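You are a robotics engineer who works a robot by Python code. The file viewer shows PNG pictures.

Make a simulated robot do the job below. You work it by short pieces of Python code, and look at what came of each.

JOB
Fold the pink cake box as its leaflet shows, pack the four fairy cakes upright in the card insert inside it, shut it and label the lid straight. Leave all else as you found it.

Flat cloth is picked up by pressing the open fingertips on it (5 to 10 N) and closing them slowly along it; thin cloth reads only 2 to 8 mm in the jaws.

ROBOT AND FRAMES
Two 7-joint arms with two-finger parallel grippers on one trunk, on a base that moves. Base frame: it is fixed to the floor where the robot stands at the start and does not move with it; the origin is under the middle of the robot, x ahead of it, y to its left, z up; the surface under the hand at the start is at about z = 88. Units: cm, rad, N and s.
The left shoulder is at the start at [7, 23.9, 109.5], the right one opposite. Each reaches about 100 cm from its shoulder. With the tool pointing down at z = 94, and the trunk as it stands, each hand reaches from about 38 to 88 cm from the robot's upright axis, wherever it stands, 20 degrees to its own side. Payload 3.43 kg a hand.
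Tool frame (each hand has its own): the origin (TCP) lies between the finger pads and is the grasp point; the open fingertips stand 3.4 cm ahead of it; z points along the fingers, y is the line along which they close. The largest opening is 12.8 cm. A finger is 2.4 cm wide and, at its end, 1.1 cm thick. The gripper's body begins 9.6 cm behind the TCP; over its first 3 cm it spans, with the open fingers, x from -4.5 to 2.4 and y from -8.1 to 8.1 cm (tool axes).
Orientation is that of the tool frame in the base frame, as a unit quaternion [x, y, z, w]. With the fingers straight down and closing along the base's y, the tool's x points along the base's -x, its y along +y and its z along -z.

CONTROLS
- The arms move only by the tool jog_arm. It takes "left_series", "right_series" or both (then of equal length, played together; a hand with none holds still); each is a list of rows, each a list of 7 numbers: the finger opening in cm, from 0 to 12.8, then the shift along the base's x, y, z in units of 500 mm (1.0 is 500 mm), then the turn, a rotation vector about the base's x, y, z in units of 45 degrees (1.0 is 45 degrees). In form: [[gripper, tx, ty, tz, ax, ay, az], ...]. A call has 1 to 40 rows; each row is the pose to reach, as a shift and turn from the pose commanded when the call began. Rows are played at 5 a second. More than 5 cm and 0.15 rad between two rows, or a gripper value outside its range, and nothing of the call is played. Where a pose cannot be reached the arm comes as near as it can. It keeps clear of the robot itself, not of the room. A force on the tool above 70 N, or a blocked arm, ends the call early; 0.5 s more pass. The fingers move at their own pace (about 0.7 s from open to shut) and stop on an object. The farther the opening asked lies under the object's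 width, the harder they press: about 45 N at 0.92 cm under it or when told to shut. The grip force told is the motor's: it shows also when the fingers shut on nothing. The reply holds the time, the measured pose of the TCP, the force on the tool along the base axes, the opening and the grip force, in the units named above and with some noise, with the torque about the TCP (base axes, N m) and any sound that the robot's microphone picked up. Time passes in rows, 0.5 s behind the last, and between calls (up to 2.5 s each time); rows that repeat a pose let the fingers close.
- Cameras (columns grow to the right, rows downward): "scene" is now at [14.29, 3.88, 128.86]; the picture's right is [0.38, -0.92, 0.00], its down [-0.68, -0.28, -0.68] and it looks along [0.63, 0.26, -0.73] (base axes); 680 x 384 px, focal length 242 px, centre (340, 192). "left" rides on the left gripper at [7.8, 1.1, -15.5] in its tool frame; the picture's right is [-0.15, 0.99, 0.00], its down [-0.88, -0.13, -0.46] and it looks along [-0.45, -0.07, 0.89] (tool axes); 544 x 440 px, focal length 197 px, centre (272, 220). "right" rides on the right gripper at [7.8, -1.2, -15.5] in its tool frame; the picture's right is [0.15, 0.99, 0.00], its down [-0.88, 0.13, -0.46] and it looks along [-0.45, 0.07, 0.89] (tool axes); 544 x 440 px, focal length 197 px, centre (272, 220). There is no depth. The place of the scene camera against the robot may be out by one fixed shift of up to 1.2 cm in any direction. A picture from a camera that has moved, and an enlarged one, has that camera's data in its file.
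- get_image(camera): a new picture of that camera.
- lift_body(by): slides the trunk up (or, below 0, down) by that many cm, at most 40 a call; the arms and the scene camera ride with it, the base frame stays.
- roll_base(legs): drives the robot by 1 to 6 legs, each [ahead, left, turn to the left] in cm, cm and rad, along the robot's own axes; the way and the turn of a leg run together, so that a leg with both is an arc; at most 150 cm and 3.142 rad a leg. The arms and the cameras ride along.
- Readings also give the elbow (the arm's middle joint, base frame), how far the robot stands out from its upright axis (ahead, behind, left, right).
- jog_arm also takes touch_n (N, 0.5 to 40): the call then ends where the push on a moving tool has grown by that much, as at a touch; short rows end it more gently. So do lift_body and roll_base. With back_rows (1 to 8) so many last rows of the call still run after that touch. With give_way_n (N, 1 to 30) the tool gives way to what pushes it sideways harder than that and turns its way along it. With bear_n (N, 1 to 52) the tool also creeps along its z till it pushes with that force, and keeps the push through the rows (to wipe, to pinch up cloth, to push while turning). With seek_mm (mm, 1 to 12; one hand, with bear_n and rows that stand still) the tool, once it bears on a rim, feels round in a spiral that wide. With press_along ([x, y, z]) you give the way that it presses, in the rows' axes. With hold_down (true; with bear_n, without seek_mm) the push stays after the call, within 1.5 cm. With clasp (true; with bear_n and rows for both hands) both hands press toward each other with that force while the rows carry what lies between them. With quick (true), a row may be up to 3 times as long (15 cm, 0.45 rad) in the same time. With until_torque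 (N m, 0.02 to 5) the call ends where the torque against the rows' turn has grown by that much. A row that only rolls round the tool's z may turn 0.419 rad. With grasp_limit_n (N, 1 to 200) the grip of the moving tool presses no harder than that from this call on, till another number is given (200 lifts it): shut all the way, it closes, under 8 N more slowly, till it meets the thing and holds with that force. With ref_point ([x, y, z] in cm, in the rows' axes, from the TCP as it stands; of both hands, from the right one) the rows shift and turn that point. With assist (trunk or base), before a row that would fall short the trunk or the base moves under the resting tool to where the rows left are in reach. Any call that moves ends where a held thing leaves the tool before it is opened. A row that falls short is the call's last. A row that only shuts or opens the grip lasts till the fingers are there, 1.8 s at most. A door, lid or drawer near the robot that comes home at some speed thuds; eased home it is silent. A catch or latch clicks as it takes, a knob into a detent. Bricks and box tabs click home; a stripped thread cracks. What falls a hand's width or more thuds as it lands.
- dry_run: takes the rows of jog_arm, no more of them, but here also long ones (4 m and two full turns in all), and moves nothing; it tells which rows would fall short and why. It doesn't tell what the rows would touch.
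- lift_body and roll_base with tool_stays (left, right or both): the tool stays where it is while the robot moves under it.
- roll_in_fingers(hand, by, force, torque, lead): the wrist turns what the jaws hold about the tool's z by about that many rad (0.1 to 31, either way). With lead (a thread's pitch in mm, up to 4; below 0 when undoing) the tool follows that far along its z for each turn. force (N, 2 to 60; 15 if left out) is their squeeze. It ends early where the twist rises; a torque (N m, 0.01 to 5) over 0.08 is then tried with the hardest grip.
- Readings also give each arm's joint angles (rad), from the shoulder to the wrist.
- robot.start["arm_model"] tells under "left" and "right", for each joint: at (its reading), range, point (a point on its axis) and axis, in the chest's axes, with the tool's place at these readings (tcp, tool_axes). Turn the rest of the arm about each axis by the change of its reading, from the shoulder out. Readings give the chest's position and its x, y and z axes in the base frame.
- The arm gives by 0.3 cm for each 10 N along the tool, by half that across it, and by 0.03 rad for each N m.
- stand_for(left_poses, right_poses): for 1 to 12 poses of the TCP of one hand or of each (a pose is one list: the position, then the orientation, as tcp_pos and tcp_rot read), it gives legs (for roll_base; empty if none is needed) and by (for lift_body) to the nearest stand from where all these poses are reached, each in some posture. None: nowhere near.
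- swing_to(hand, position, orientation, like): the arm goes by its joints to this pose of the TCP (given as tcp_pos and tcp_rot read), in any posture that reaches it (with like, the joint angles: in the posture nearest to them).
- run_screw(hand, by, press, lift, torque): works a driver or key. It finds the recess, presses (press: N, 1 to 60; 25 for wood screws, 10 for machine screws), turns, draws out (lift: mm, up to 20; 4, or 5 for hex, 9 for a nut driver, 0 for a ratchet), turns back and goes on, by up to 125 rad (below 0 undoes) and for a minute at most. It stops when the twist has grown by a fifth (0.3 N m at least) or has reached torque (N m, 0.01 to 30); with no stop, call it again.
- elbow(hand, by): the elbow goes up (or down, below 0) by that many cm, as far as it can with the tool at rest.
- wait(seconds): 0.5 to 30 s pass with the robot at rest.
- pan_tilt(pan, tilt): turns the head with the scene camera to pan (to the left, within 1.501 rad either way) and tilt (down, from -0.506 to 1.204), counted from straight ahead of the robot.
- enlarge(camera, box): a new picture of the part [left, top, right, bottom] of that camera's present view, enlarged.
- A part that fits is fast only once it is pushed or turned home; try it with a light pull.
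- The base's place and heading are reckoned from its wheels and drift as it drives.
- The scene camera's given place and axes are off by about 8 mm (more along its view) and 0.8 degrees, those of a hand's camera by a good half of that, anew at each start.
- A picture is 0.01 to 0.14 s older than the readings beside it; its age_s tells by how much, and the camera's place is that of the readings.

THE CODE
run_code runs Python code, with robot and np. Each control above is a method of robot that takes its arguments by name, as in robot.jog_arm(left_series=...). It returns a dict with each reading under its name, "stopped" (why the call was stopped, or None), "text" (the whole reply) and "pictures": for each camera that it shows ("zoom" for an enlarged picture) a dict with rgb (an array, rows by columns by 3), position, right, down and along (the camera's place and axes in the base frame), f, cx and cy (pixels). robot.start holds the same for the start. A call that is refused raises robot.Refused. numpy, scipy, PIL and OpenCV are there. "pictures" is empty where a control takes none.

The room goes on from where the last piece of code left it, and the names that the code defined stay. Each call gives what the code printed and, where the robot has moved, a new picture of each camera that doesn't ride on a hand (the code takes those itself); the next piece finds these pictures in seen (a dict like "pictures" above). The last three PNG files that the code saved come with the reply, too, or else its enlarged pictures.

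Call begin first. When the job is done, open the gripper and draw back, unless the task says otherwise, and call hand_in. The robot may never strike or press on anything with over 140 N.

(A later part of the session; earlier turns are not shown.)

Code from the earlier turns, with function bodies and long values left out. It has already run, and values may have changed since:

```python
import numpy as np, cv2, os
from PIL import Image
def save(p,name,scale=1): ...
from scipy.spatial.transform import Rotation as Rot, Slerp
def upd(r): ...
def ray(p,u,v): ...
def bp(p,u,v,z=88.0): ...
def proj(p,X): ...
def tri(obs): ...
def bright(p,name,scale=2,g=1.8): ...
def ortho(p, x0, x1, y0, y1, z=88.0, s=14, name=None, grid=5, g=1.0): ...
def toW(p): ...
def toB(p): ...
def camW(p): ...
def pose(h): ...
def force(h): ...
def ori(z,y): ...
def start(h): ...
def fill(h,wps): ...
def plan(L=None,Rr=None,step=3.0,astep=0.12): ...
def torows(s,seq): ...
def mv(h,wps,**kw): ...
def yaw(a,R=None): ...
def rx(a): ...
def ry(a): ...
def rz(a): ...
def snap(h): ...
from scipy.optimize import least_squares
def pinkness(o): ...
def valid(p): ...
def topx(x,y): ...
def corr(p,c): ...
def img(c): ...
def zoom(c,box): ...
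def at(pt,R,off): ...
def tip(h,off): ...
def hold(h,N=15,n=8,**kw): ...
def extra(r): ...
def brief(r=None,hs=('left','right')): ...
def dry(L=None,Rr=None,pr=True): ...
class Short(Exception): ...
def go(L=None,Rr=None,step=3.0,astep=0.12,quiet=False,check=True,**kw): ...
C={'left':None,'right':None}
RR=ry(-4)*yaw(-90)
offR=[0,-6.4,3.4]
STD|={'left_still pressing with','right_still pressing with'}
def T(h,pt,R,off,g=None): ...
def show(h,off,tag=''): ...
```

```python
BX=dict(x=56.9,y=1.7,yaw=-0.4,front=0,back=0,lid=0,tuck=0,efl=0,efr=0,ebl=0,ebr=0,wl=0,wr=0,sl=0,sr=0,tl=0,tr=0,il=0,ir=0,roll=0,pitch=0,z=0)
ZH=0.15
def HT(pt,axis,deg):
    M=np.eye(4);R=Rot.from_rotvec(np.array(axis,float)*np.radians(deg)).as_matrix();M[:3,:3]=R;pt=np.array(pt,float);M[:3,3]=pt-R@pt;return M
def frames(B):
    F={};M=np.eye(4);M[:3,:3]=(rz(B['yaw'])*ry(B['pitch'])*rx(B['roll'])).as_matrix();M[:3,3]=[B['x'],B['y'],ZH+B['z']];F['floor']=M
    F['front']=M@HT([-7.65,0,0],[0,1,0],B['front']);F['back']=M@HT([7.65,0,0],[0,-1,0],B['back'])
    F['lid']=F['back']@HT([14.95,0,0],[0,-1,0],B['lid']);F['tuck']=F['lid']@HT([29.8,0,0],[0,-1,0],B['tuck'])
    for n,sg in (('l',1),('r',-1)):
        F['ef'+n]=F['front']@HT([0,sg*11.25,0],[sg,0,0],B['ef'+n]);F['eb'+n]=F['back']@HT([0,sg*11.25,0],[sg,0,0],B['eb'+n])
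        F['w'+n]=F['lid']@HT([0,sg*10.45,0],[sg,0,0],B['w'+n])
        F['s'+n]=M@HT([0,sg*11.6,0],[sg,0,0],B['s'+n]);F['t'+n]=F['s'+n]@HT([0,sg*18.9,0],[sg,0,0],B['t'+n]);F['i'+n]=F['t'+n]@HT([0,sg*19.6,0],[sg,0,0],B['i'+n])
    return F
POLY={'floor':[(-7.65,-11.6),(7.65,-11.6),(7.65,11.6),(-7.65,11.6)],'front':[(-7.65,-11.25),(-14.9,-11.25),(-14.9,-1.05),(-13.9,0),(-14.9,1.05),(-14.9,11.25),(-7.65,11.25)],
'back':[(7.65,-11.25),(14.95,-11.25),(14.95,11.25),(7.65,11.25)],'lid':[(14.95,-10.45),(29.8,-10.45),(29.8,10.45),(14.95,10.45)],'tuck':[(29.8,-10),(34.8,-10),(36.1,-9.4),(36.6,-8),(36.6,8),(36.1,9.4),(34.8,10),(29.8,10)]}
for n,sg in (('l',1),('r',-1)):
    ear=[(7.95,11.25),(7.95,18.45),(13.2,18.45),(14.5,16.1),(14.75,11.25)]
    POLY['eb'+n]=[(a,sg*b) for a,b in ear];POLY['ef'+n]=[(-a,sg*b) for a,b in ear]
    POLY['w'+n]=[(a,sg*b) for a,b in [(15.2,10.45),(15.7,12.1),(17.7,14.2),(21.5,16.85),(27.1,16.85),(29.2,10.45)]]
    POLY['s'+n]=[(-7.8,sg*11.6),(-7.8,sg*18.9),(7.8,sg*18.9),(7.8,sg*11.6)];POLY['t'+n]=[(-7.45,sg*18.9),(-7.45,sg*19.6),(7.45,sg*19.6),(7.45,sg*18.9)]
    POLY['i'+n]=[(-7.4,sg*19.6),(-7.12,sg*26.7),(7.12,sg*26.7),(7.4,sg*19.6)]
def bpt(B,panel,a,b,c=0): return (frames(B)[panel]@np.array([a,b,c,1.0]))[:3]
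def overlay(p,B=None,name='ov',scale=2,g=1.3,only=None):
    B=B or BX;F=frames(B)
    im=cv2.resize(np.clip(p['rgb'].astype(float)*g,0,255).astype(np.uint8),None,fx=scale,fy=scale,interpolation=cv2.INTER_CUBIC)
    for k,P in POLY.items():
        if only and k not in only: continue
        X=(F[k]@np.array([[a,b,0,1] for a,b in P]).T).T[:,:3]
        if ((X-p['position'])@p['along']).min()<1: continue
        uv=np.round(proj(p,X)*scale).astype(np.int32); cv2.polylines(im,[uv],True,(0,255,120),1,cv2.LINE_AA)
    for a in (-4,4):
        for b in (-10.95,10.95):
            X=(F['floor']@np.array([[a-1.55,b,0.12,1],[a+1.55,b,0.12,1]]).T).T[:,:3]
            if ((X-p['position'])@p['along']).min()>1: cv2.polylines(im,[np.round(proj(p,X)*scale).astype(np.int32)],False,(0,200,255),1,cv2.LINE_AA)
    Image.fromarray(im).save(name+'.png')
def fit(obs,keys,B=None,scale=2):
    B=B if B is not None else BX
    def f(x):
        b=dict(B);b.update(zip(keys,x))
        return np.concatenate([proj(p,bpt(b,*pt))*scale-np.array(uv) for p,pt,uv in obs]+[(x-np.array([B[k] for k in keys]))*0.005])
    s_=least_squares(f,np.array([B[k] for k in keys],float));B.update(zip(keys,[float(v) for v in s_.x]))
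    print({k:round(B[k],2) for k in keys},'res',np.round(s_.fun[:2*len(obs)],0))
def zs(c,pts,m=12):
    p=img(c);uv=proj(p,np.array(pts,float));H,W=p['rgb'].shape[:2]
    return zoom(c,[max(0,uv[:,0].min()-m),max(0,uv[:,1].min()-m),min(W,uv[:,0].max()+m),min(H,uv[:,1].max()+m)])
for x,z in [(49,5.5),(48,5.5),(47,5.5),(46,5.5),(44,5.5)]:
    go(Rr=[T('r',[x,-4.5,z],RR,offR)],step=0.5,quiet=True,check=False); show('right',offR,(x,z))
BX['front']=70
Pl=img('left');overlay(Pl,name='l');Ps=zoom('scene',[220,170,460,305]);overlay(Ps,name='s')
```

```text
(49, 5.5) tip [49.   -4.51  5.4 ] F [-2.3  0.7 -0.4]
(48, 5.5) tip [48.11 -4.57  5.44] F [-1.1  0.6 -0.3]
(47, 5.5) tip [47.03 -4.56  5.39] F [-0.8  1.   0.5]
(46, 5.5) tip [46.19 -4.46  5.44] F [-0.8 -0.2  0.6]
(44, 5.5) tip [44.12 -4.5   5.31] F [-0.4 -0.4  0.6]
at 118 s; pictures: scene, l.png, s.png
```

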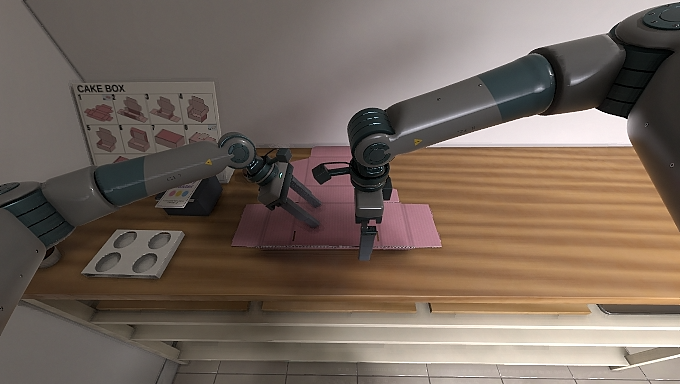

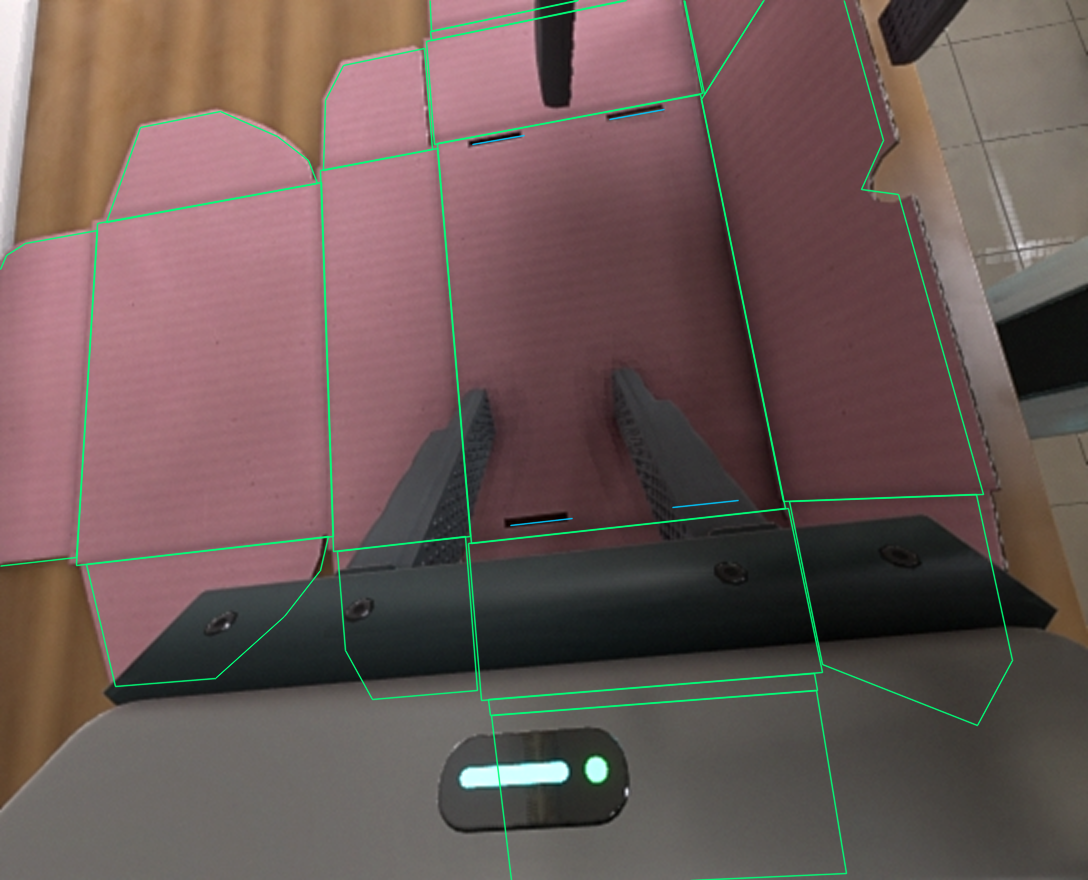

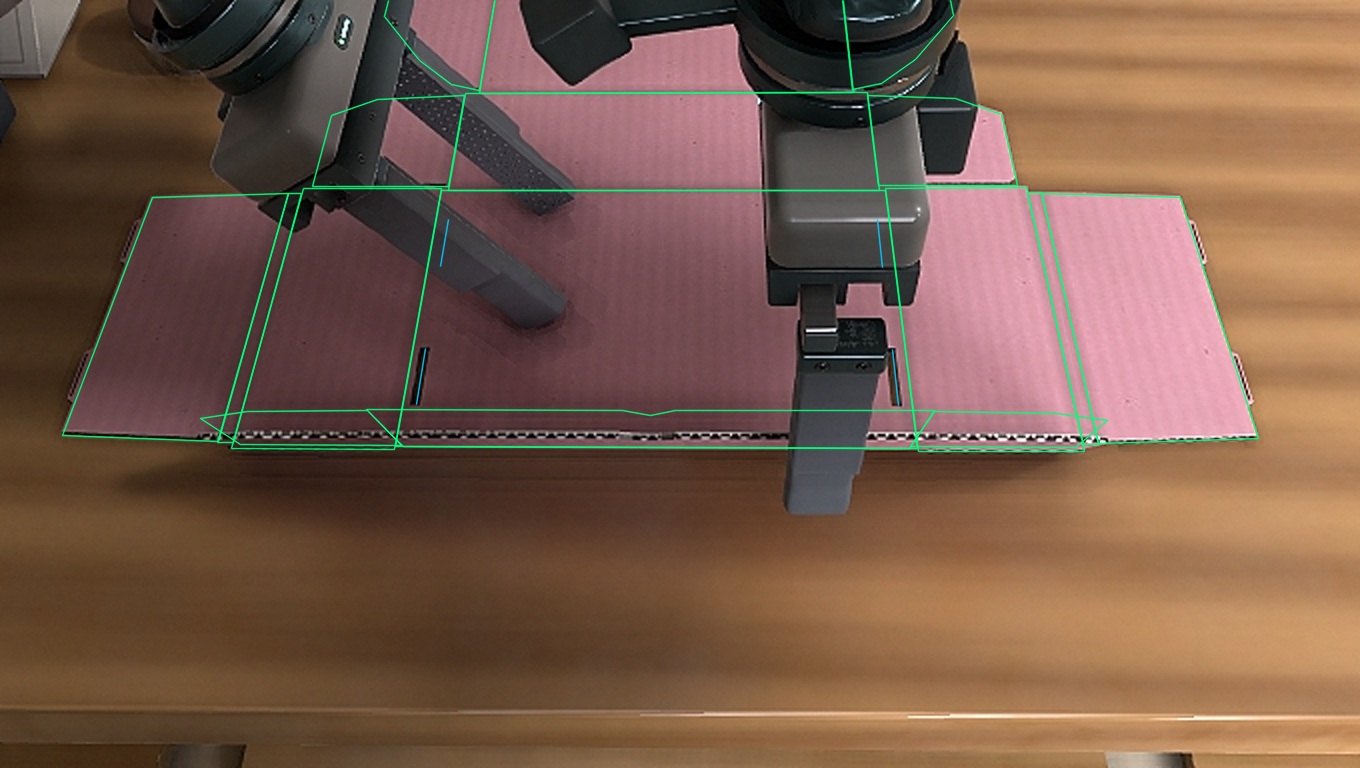

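```python
fit([(Ps,('front',-14.9,5,0),(520,435))],['front'])
def arcF(a,r): return [49.25-r*np.cos(np.radians(a))-0.15*np.sin(np.radians(a)),-4.5,0.15+r*np.sin(np.radians(a))-0.15*np.cos(np.radians(a))]
go(Rr=[T('r',[46,-4.5,5.6],RR,offR),T('r',[48.8,-4.5,5.7],RR,offR)]+[T('r',arcF(a,5.6),RR,offR) for a in (100,110,120,127)],step=0.5)
show('right',offR)
upd(robot.wait(seconds=2)); show('right',offR)
Pl=img('left');BX['front']=126;overlay(Pl,name='l0')
go(Rr=[T('r',arcF(a,5.7),RR,offR) for a in (115,100,85)]+[T('r',[45,-4.5,6],RR,offR)],step=0.7)
BX['front']=90
Pl=img('left');overlay(Pl,name='l');Ps=zoom('scene',[220,170,460,305]);overlay(Ps,name='s')
```

```text
{'front': 62.07} res [2. 0.]
right p [58.69 -4.65  8.63] y [1.   0.   0.06] z [ 0.06  0.   -1.  ] F [-4.  -0.6  3. ] M [ 0.    0.32 -0.01] op 12.81 gf 0.1 j [1.8, 0.3, -1.9, 1.8, -1.5, 1.3, -0.2]
 tip [52.52 -4.66  4.83] F [-4.  -0.6  3. ]
 tip [52.56 -4.64  4.8 ] F [-3.2 -1.4  2.7]
right p [51.29 -4.6   9.82] y [1.   0.   0.08] z [ 0.08  0.01 -1.  ] F [ 0.4 -0.2 -0.2] M [-0.01  0.02  0.05] op 12.81 gf 0.0 j [1.8, 0.4, -1.9, 2.0, -1.6, 1.3, 0.1]
at 127 s; pictures: scene, l0.png, l.png, s.png
```

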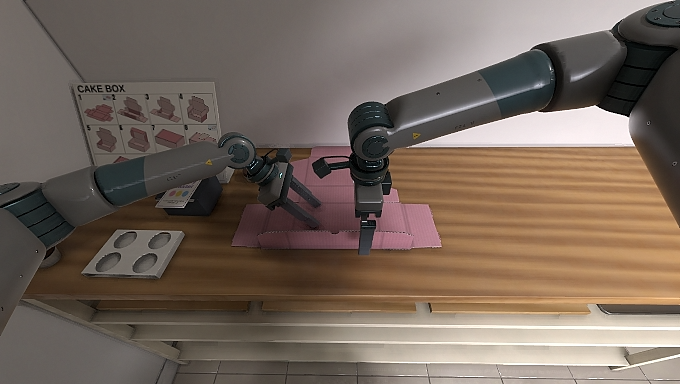

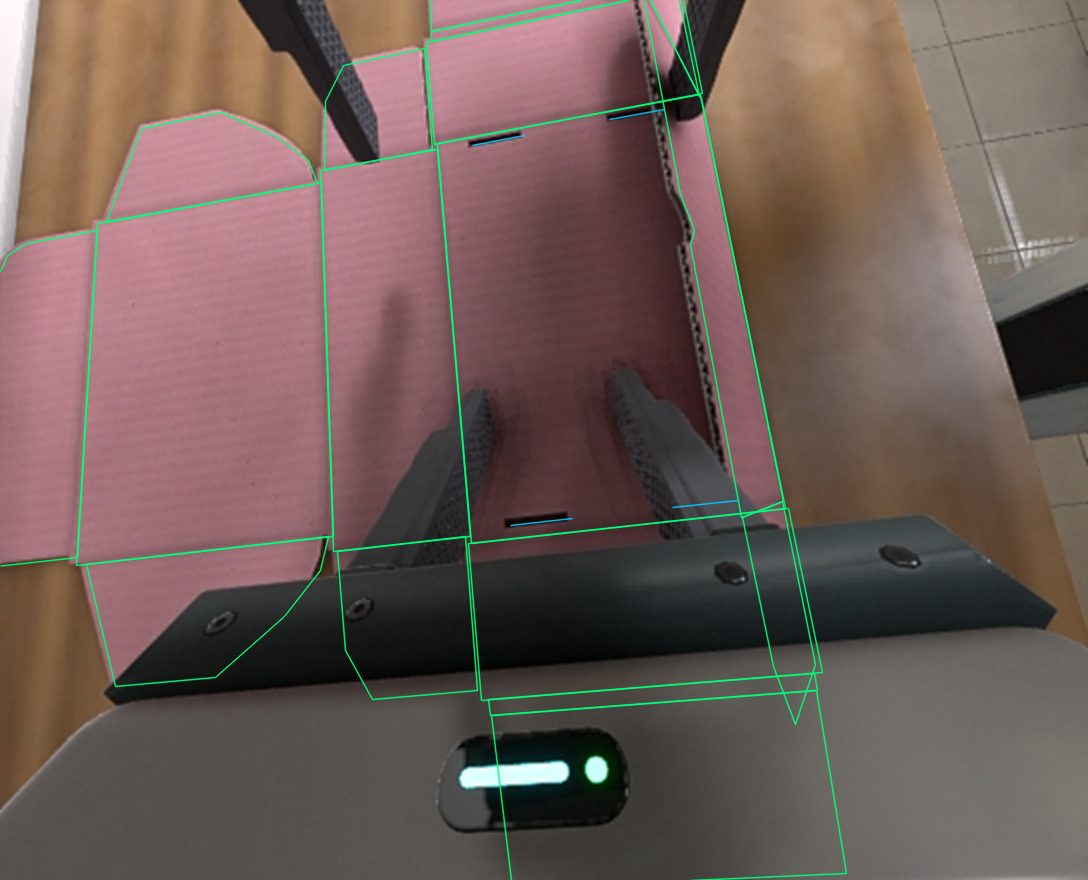

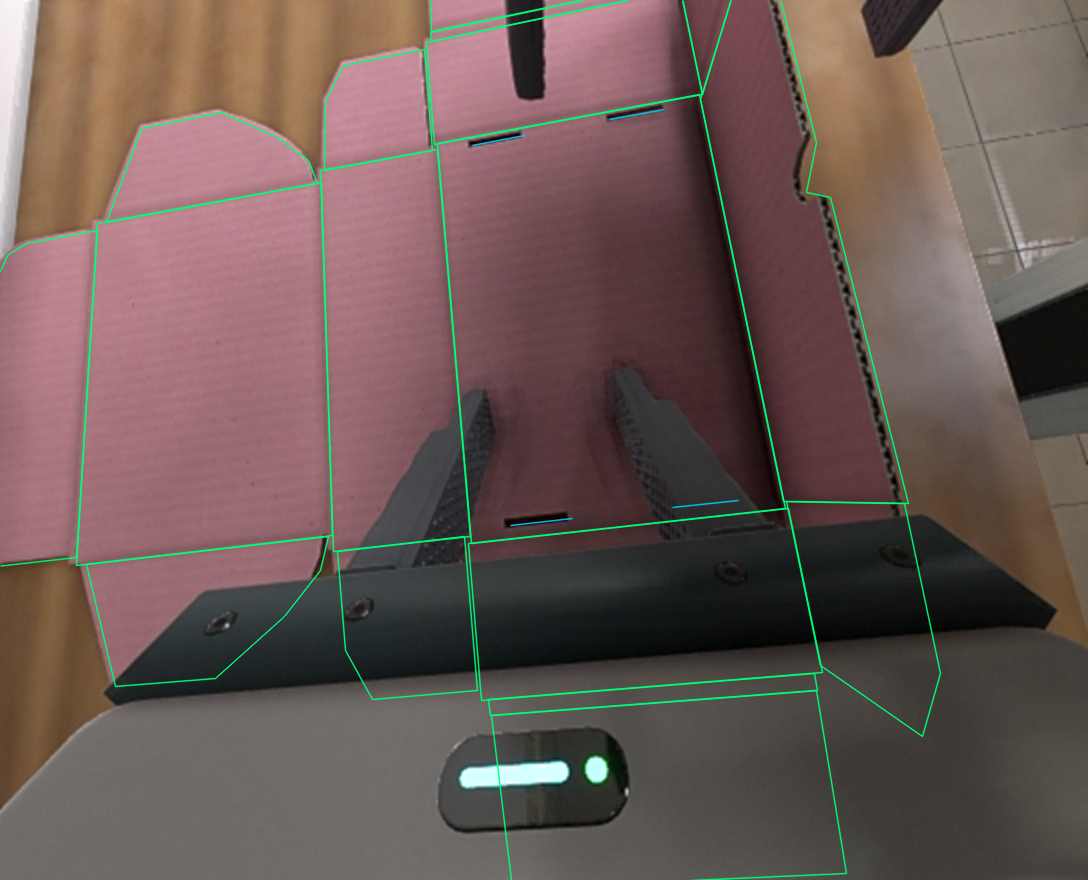

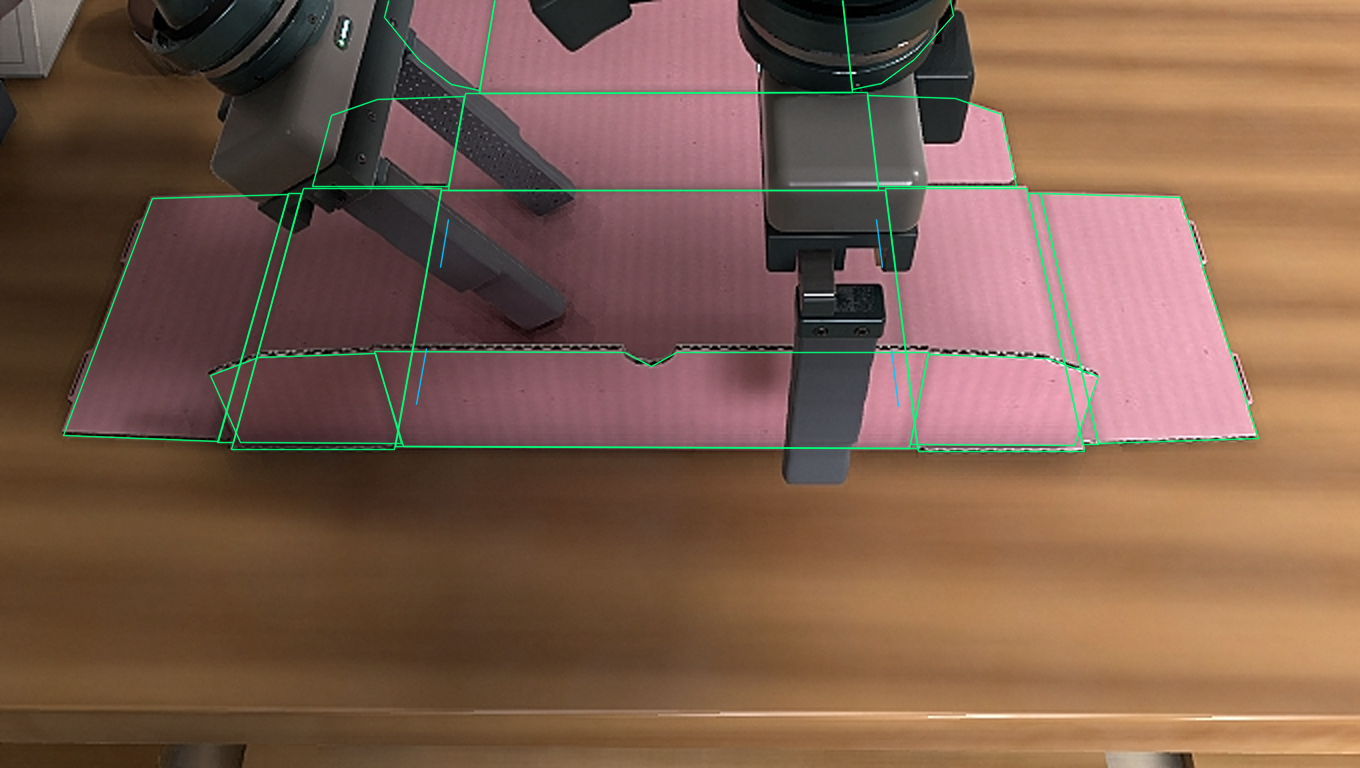

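```python
ZH=0.27
p,R=pose('right'); go(Rr=[(p+[0,0,9],R),([52,-25,20],R)],quiet=True)
C['left']=None
p,R=pose('left'); go(L=[(p+[0,0,12],R)],quiet=True)
go(L=[([55,32,24],yaw(0),12.8)],quiet=True); upd(robot.wait(seconds=0.5)); La=img('left')
go(L=[([58,52,24],yaw(0),12.8)],quiet=True); upd(robot.wait(seconds=0.5)); Lb=img('left')
save(La,'l1',2); bright(Lb,'l2',2,1.5)
brief()
```

```text
left p [57.86 52.03 23.13] y [-0.  1.  0.] z [ 0.01  0.   -1.  ] F [-0.9 -0.1 -0.6] M [-0.01  0.   -0.01] op 12.8 gf 0.0 j [1.6, 1.2, -1.3, 1.6, -1.6, 1.9, -2.7]
right p [ 52.19 -25.02  19.98] y [1.   0.   0.08] z [ 0.08  0.01 -1.  ] F [ 1.2  0.1 -0.3] M [0.01 0.01 0.  ] op 12.81 gf 0.0 j [2.0, 0.9, -1.9, 2.1, -1.4, 1.4, -0.4]
  > left_mean force: [0.11, 0.02, 0.26]
  > right_mean force: [-0.06, 0.37, 0.19]
at 138 s; pictures: scene, l1.png, l2.png
```

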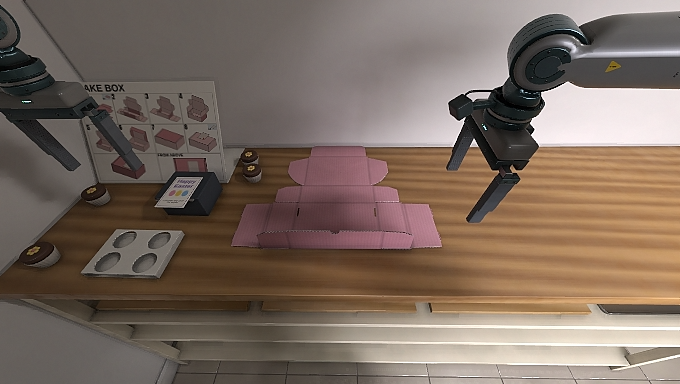

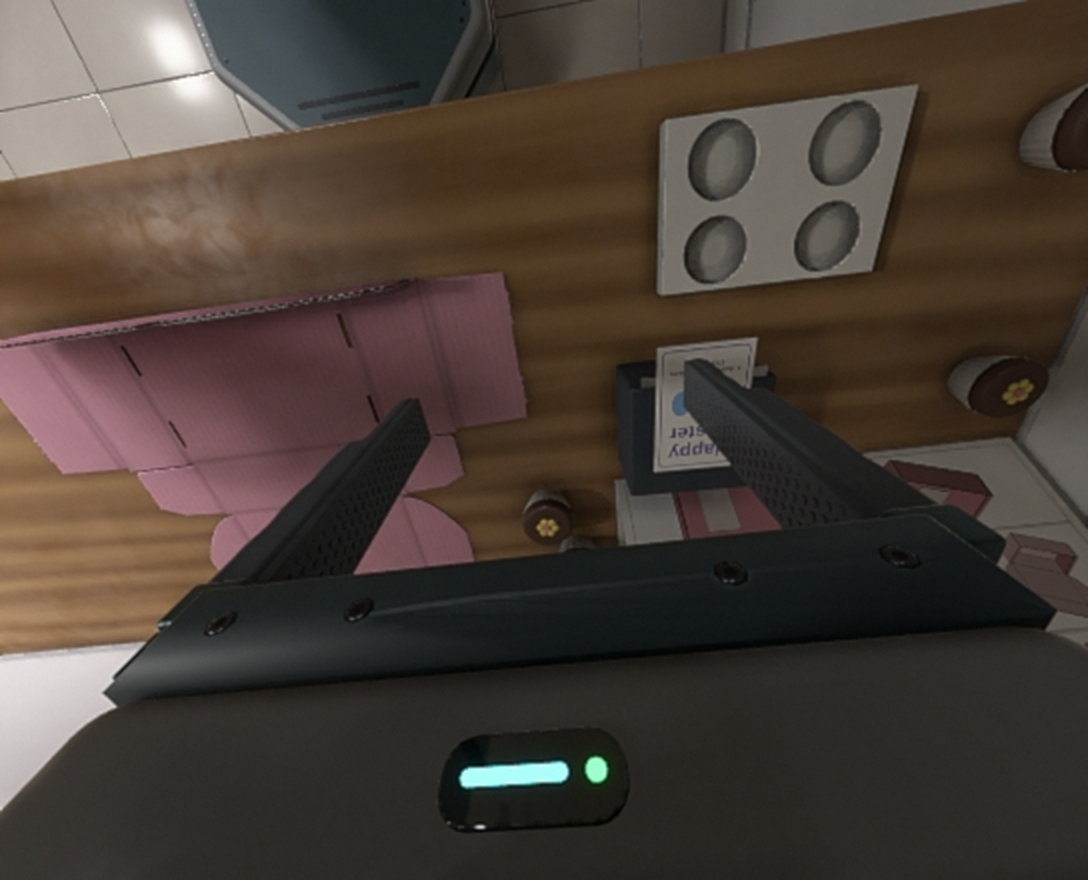

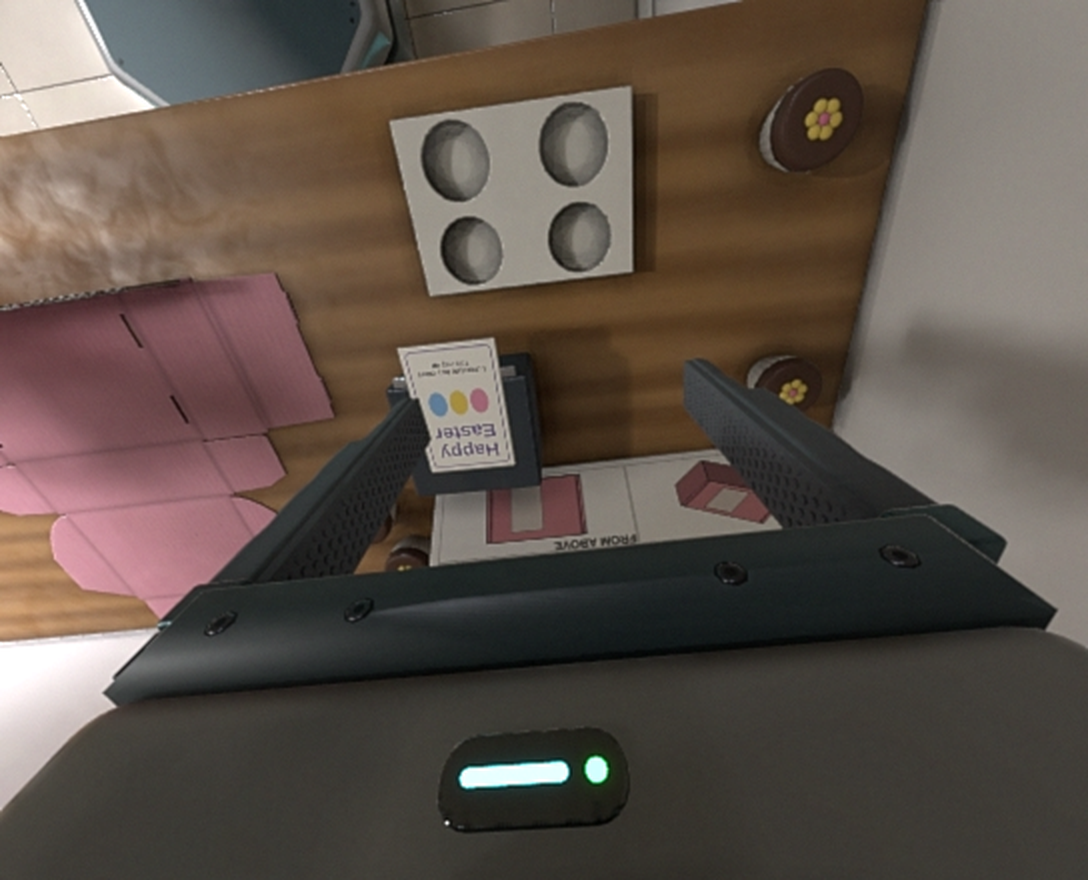

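```python
STD|={'left_mean force','right_mean force'}
def start(h):
    p,R=pose(h)
    if C[h] is not None:
        d=np.linalg.norm(C[h][0]-p);a=(C[h][1]*R.inv()).magnitude();f=np.linalg.norm(force(h))
        if d<0.25+0.05*f and a<0.02+0.003*f: return C[h]
    return p,R
def tr2(pa,pb,d):
    for k,(a,b) in d.items():
        X,e=tri([(pa,a[0]/2,a[1]/2),(pb,b[0]/2,b[1]/2)]); print(k,np.round(X,2),e)
tr2(La,Lb,{'ins fr':((665,120),(390,122)),'ins fl':((918,85),(631,86)),'ins bl':((873,270),(633,272)),'ins br':((662,294),(430,295)),
'lab fr':((657,347),(398,348)),'lab fl':((757,338),(495,338)),'lab br':((655,471),(432,473)),'disp br':((636,493),(421,494)),'disp fr':((620,389),(388,391)),'cake2':((1018,391),(793,391))})
sc=img('scene');ortho(sc,36,94,20,82,z=0,s=16,name='o1',g=1.5);
```

```text
ins fr [41.59 42.3   1.49] [array([-0.1,  0.6]), array([-0.1, -0.6])]
ins fl [42.12 59.89  1.74] [array([-0.2,  0.3]), array([ 0. , -0.3])]
ins bl [54.25 59.57  1.93] [array([-0.2,  0.6]), array([ 0. , -0.6])]
ins br [53.69 42.01  1.74] [array([-0.1,  0.4]), array([-0. , -0.4])]
lab fr [56.62 40.12  7.45] [array([-0. ,  0.5]), array([-0. , -0.5])]
lab fl [56.95 47.78  7.44] [array([-0. ,  0.2]), array([-0. , -0.2])]
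lab br [67.96 39.79  7.77] [array([0. , 0.7]), array([ 0. , -0.7])]
disp br [70.25 38.04  7.59] [array([0. , 0.4]), array([ 0. , -0.4])]
disp fr [60.47 37.36  5.63] [array([-0. ,  0.7]), array([-0. , -0.7])]
cake2 [65.96 72.95  4.61] [array([-0. ,  0.1]), array([ 0. , -0.1])]
at 138 s; pictures: o1.png
```

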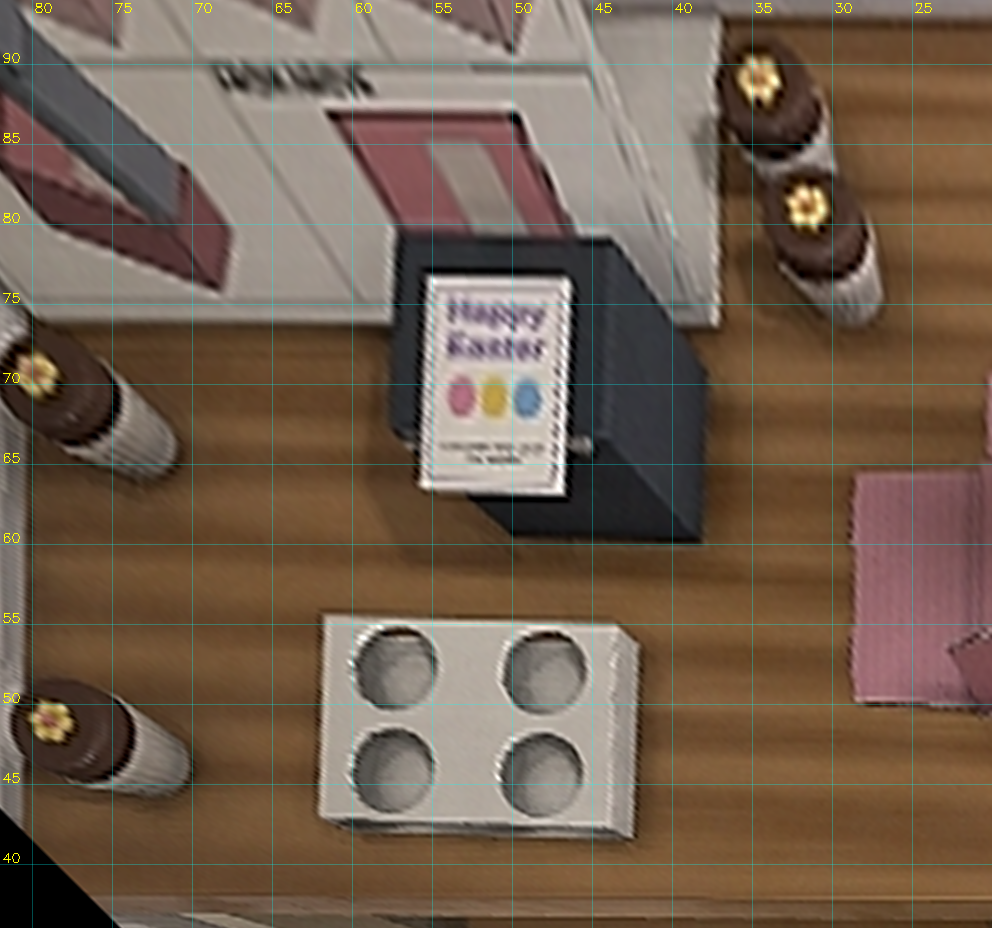

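```python
go(L=[([55,25,24],yaw(0),10)],quiet=True)
r=upd(robot.roll_base(legs=[[0,-8.3,0]])); C={'left':None,'right':None}
r=upd(robot.lift_body(by=-4)); brief(r)
RL=ry(-15)*yaw(0)
pl=at([54.2,1.7,1.5],RL,[0,0,3.4])
go(L=[(pl+[0,0,12],RL,10),(pl,RL,10)],quiet=True)
go(L=[(pl-[0,0,2],RL,10)],step=0.3,touch_n=3)
p,R=start('left')
go(L=[(p,R),(p,R),(p,R),(p+[-4,-9.7,0],R)],step=0.7,bear_n=7,press_along=[0,0,-1])
show('left',[0,0,3.4])
BX.update(x=52.9,y=-8,front=91)
Ps=zoom('scene',[220,170,460,305]);overlay(Ps,name='s'); overlay(img('left'),name='l')
```

```text
left p [55.04 16.51 20.3 ] y [0. 1. 0.] z [ 0.  0. -1.] F [ 0.1 -0.2 -0.1] M [0.01 0.02 0.01] op 10.0 gf 0.0 j [1.7, 0.8, -1.4, 2.0, -1.4, 1.8, -2.0]
right p [ 52.15 -33.48  16.15] y [1.   0.   0.09] z [ 0.09  0.01 -1.  ] F [-0.5 -1.5  0. ] M [ 0.03 -0.04  0.01] op 12.81 gf 0.0 j [2.0, 0.9, -1.9, 2.1, -1.4, 1.4, -0.4]
left p [53.29  1.79  3.92] y [-0.  1. -0.] z [ 0.26  0.   -0.97] F [-1.  -0.2 -0.3] M [-0.01  0.    0.03] op 10.0 gf 0.1 j [1.4, 0.6, -1.6, 2.2, -2.0, 1.6, -1.5]
STOPPED: stopped in row 5 (left hand): the force on the tool changed by as much as was asked; the commanded pose now li
left p [49.39 -7.79  3.89] y [-0.  1. -0.] z [ 0.26 -0.   -0.97] F [1.7 2.7 7.2] M [-0.01 -0.01  0.02] op 9.99 gf 0.0 j [1.4, 0.3, -1.6, 2.2, -2.0, 1.7, -1.3]
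 tip [50.27 -7.79  0.61] F [1.7 2.7 7.2]
at 152 s; pictures: scene, s.png, l.png
```

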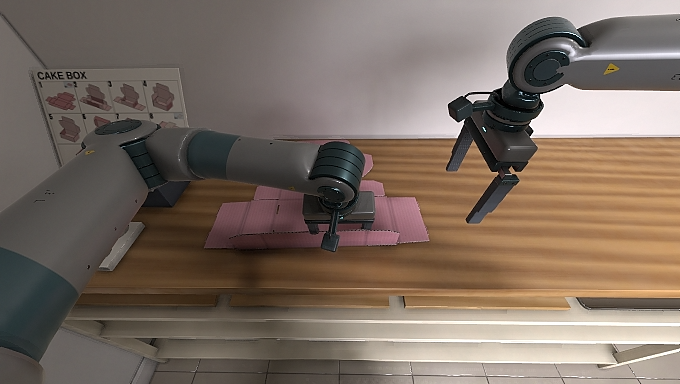

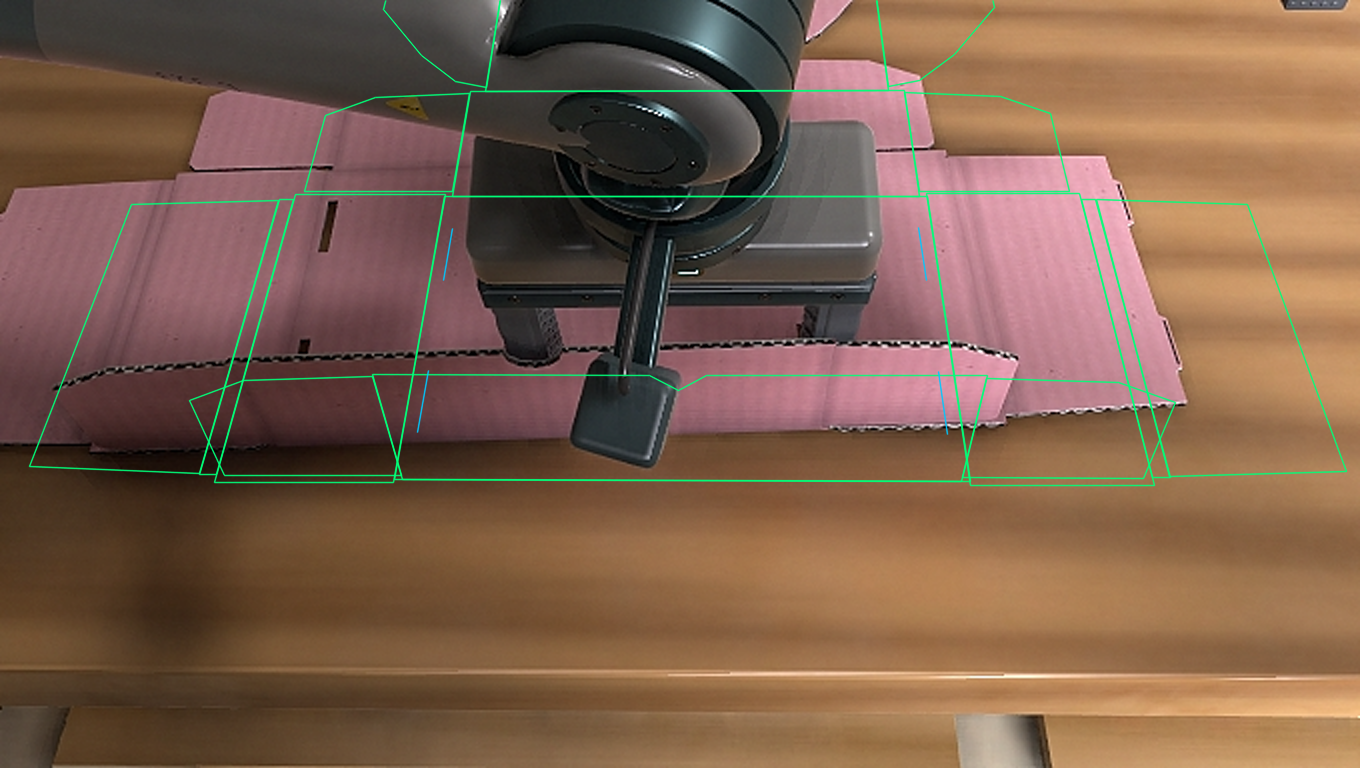

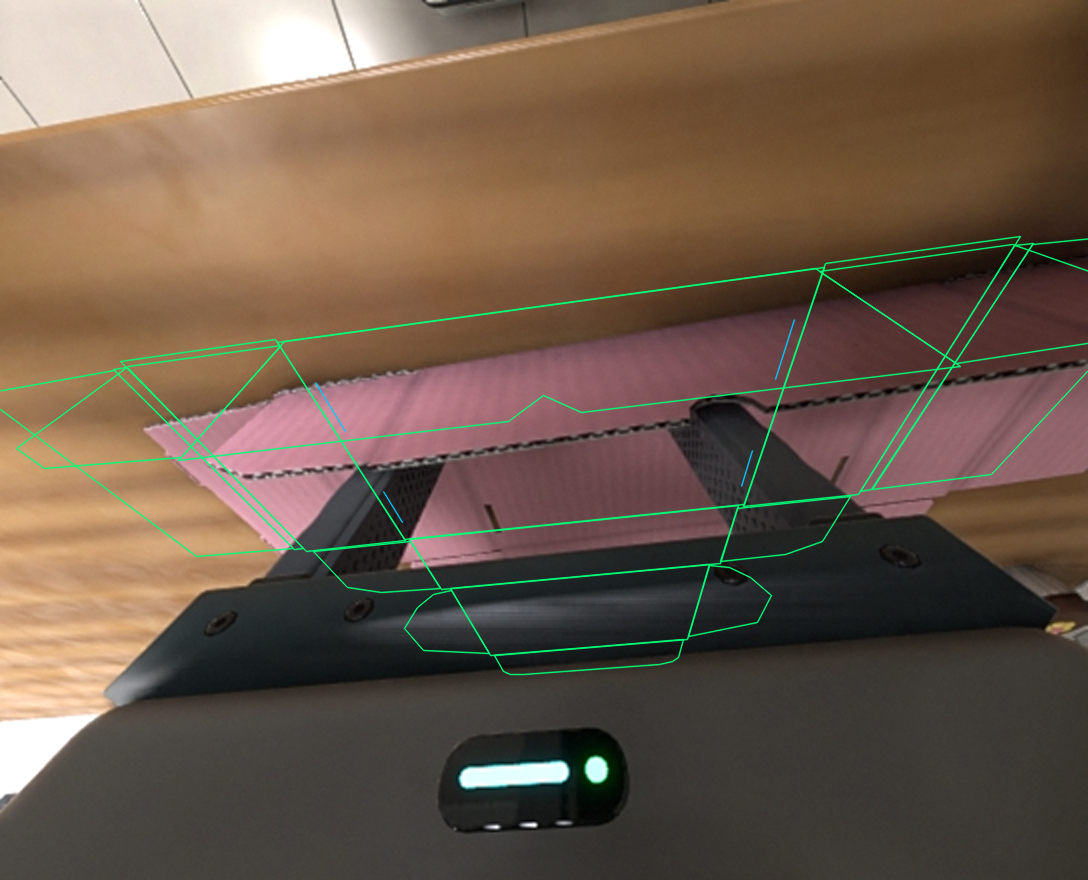

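```python
p,R=start('left'); go(L=[(p+[0.5,0,0.5],R),(p+[2,0,12],R),([52,22,22],R)],quiet=True)
upd(robot.wait(seconds=0.5))
Ps=zoom('scene',[190,130,460,282]);save(Ps,'s',2)
```

```text
at 157 s; pictures: scene, s.png
```

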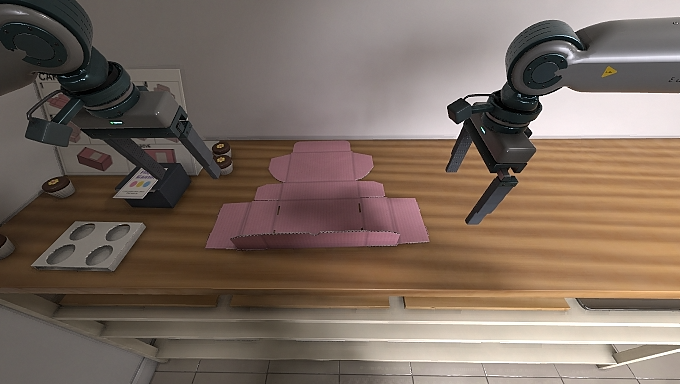

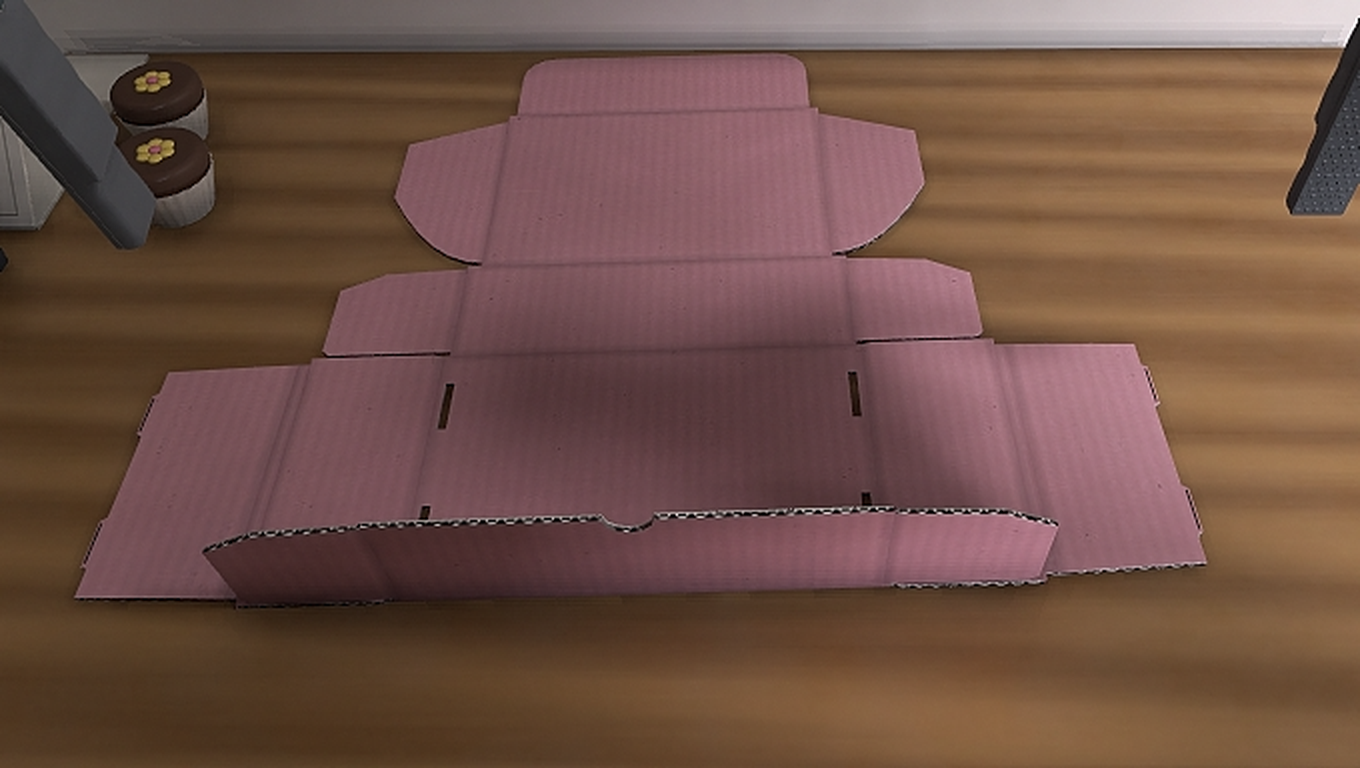

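```python
fit([(Ps,('floor',-7.12,26.7,0),(76,596)),(Ps,('floor',7.12,26.7,0),(168,373)),(Ps,('floor',-7.12,-26.7,0),(1206,563)),(Ps,('floor',7.12,-26.7,0),(1135,345)),(Ps,('floor',4,10.95,0),(446,406)),(Ps,('floor',4,-10.95,0),(855,394)),(Ps,('front',-14.9,1.05,0),(601,515)),(Ps,('front',-14.9,-1.05,0),(655,514))],['x','y','yaw','front'])
Rg=yaw(-90+BX['yaw']); pg=bpt(BX,'front',-13.9,-4,-0.135); print(pg)
go(Rr=[(pg+[0,0,10],Rg,5),(pg,Rg,5)],quiet=True)
go(Rr=[(pg,Rg,0)]*4,grasp_limit_n=15)
a=bpt(dict(BX,x=53.0,y=-8.3,yaw=0),'front',-13.9,-4,-0.135)
go(Rr=[(a+[0,0,0.03],yaw(-90),0)],step=0.8)
go(Rr=[(None,None,5)]*2,quiet=True); go(Rr=[(a+[0,0,10],None,5),([55,-35,20],None,12.8)],quiet=True)
BX.update(x=53.0,y=-8.3,yaw=0); upd(robot.wait(seconds=0.5))
Ps=zoom('scene',[205,140,475,292]);overlay(Ps,name='s')
```

```text
{'x': 55.09, 'y': -2.28, 'yaw': 1.79, 'front': 83.56} res [-2.  1.  1. -2.  2.  0. -0. -2.  0.  0.  0.  0.  2.  0. -2. -0.]
[46.73289518 -6.53864631  6.4654549 ]
right p [46.76 -6.49  6.49] y [1.   0.03 0.  ] z [ 0.  0. -1.] F [-0.5  0.7 -0.8] M [ 0.03 -0.03  0.  ] op 0.31 gf 14.5 j [1.8, 0.2, -1.9, 2.0, -1.5, 1.2, 0.1]
right p [ 44.58 -12.52   6.51] y [1. 0. 0.] z [ 0.  0. -1.] F [-0.3  0.5  0.2] M [0.02 0.01 0.02] op 0.31 gf 14.6 j [1.8, 0.3, -1.9, 2.2, -1.5, 1.2, 0.2]
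at 172 s; pictures: scene, s.png
```

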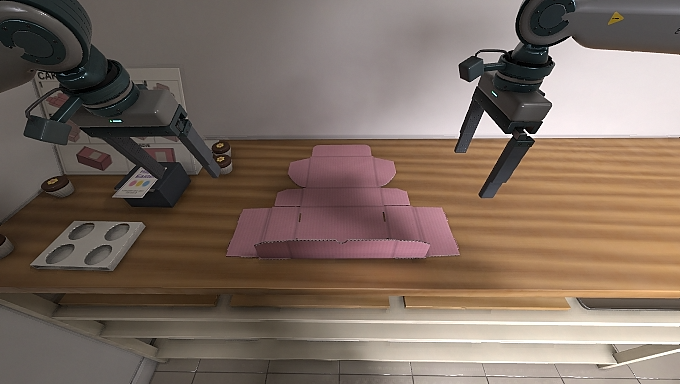

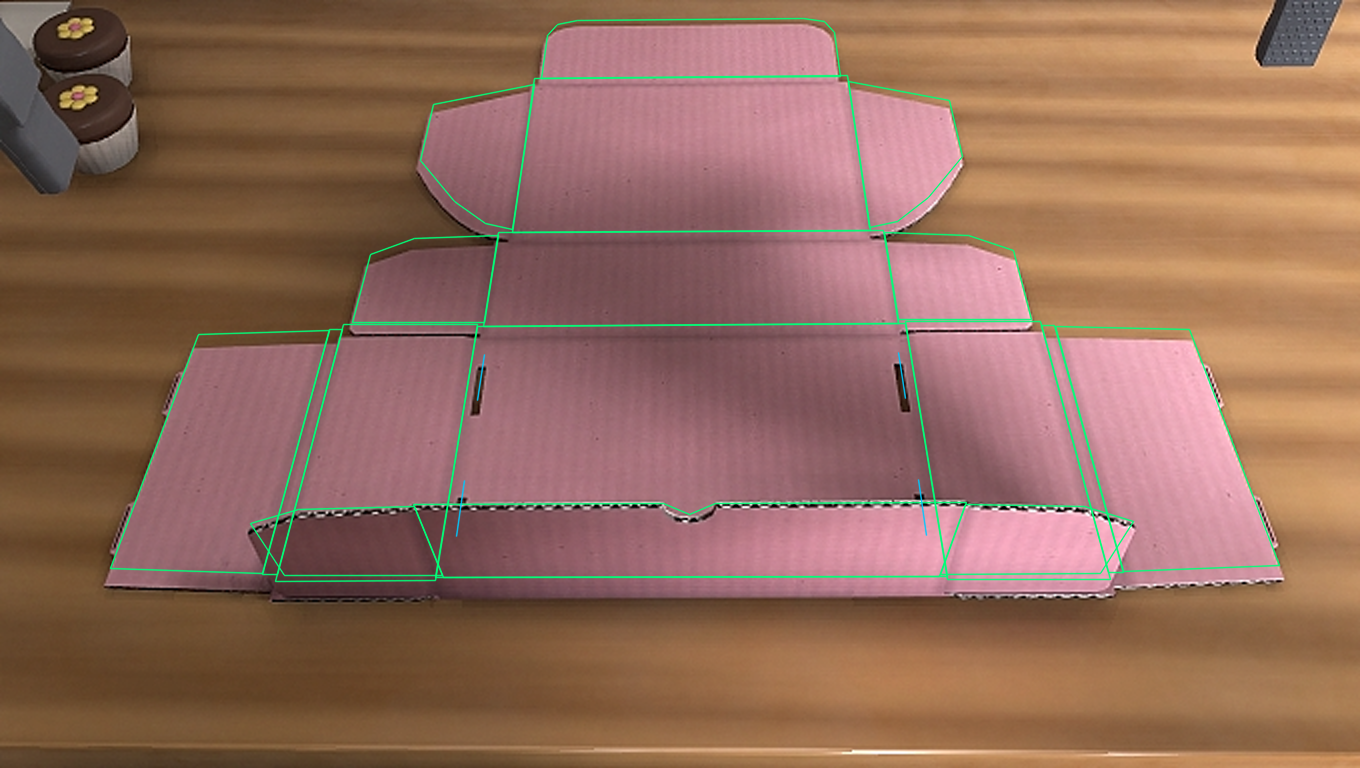

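```python
fit([(Ps,('floor',-7.12,26.7,0),(105,586)),(Ps,('floor',7.12,26.7,0),(194,348)),(Ps,('floor',-7.12,-26.7,0),(1284,579)),(Ps,('floor',7.12,-26.7,0),(1194,340)),(Ps,('floor',4,10.95,0),(479,391)),(Ps,('floor',4,-10.95,0),(902,387)),(Ps,('front',-14.9,1.05,0),(662,505)),(Ps,('front',-14.9,-1.05,0),(717,505))],['x','y','yaw','front'])
def FP(a,b,z=0): # point in the floor's axes, z above the counter
    return np.array([BX['x'],BX['y'],0])+rz(BX['yaw']).apply([a,b,z])
def FR(R): return rz(BX['yaw'])*R
RL=FR(rx(-62)*yaw(90)); pl=at(FP(-2.7,7,2.2),RL,[0,0,3.4])
go(L=[(pl+[0,3,12],RL,4),(pl,RL,4)],quiet=True)
go(L=[(pl-[0,0,2],RL,4)],step=0.3,touch_n=3); show('left',[0,0,3.4])
hold('left',28,press_along=[0,0,-1])
RR=FR(rx(4)*yaw(-180)); offR=[0,3.5,3.4]
go(Rr=[([62,-32,18],yaw(-135),7),T('r',FP(23.8,-17.8,8),RR,offR,7)])
```

```text
{'x': 52.19, 'y': -8.32, 'yaw': 0.19, 'front': 89.04} res [-1. -1. -1. -1.  1.  0. -1. -0. -0. -0.  1.  1.  2.  0. -1. -0.]
left p [49.34  1.67  2.97] y [-1. -0. -0.] z [ 0.   -0.88 -0.47] F [0.3 0.2 0.2] M [0.   0.02 0.  ] op 4.0 gf 0.1 j [1.1, 1.0, -1.4, 2.0, -1.1, 0.6, -1.1]
STOPPED: stopped in row 5 (left hand): the force on the tool changed by as much as was asked; the commanded pose now li
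 tip [49.34 -1.34  1.38] F [0.3 0.2 0.2]
left p [49.41  1.5   2.7 ] y [-1.  0. -0.] z [ 0.   -0.9  -0.44] F [-0.8  0.3 28.8] M [-0.7   0.22 -0.02] op 4.0 gf 0.1 j [1.0, 1.0, -1.4, 2.0, -1.0, 0.6, -1.1]
right p [ 75.86 -22.9   11.61] y [ 0.   -1.   -0.06] z [ 0.01  0.06 -1.  ] F [ 0.1 -0.4  0.3] M [ 0.    0.01 -0.01] op 7.43 gf 0.0 j [1.8, 0.3, -1.9, 1.1, -1.2, 1.4, 0.7]
at 184 s; pictures: scene
```

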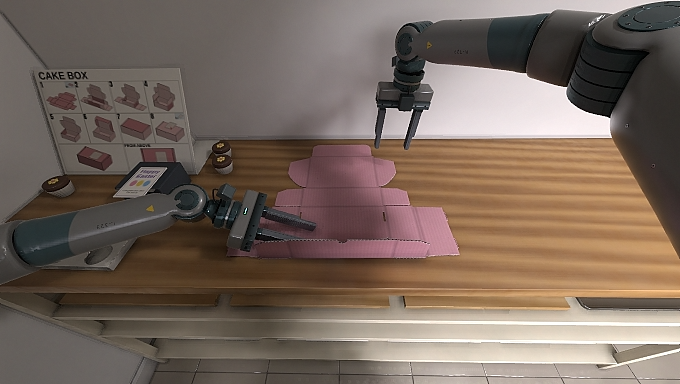

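```python
go(Rr=[T('r',FP(23.8,-17.7,1),RR,offR,7)],step=2,grasp_limit_n=200)
go(Rr=[T('r',FP(23.8,-17.7,-0.5),RR,offR,7)],step=0.2,touch_n=2); show('right',offR)
zt=tip('right',offR)[2]-0.08
for b in (-17.3,-17.0,-16.85,-16.7,-16.6):
    go(Rr=[T('r',FP(23.8,b,zt),RR,offR,7)],step=0.2,quiet=True,check=False); show('right',offR,b)
overlay(img('right'),name='r')
```

```text
right p [ 75.89 -22.82   4.5 ] y [ 0.   -1.   -0.06] z [ 0.01  0.06 -1.  ] F [-0.8  0.5 -0.6] M [0.02 0.01 0.  ] op 6.97 gf 0.0 j [1.7, 0.3, -2.0, 1.1, -1.2, 1.3, 0.7]
right p [ 75.92 -22.73   3.74] y [ 0.   -1.   -0.06] z [ 0.    0.06 -1.  ] F [0.2 0.9 0.2] M [-0.01  0.05 -0.01] op 6.97 gf 0.0 j [1.7, 0.3, -2.0, 1.1, -1.3, 1.3, 0.7]
STOPPED: stopped in row 7 (right hand): the force on the tool changed by as much as was asked; the commanded pose now l
 tip [ 75.94 -26.01   0.13] F [0.2 0.9 0.2]
-17.3 tip [ 76.09 -25.6    0.13] F [-1.7 -0.5  0.8]
-17.0 tip [ 76.06 -25.42   0.11] F [-1.6 -2.8  2.9]
-16.85 tip [ 76.08 -25.26   0.16] F [-1.2 -3.9  3. ]
-16.7 tip [ 76.03 -25.21   0.12] F [ 0.4 -4.3  2.1]
-16.6 tip [ 76.03 -25.2    0.12] F [ 0.3 -2.5  2.7]
at 191 s; pictures: scene, r.png
```

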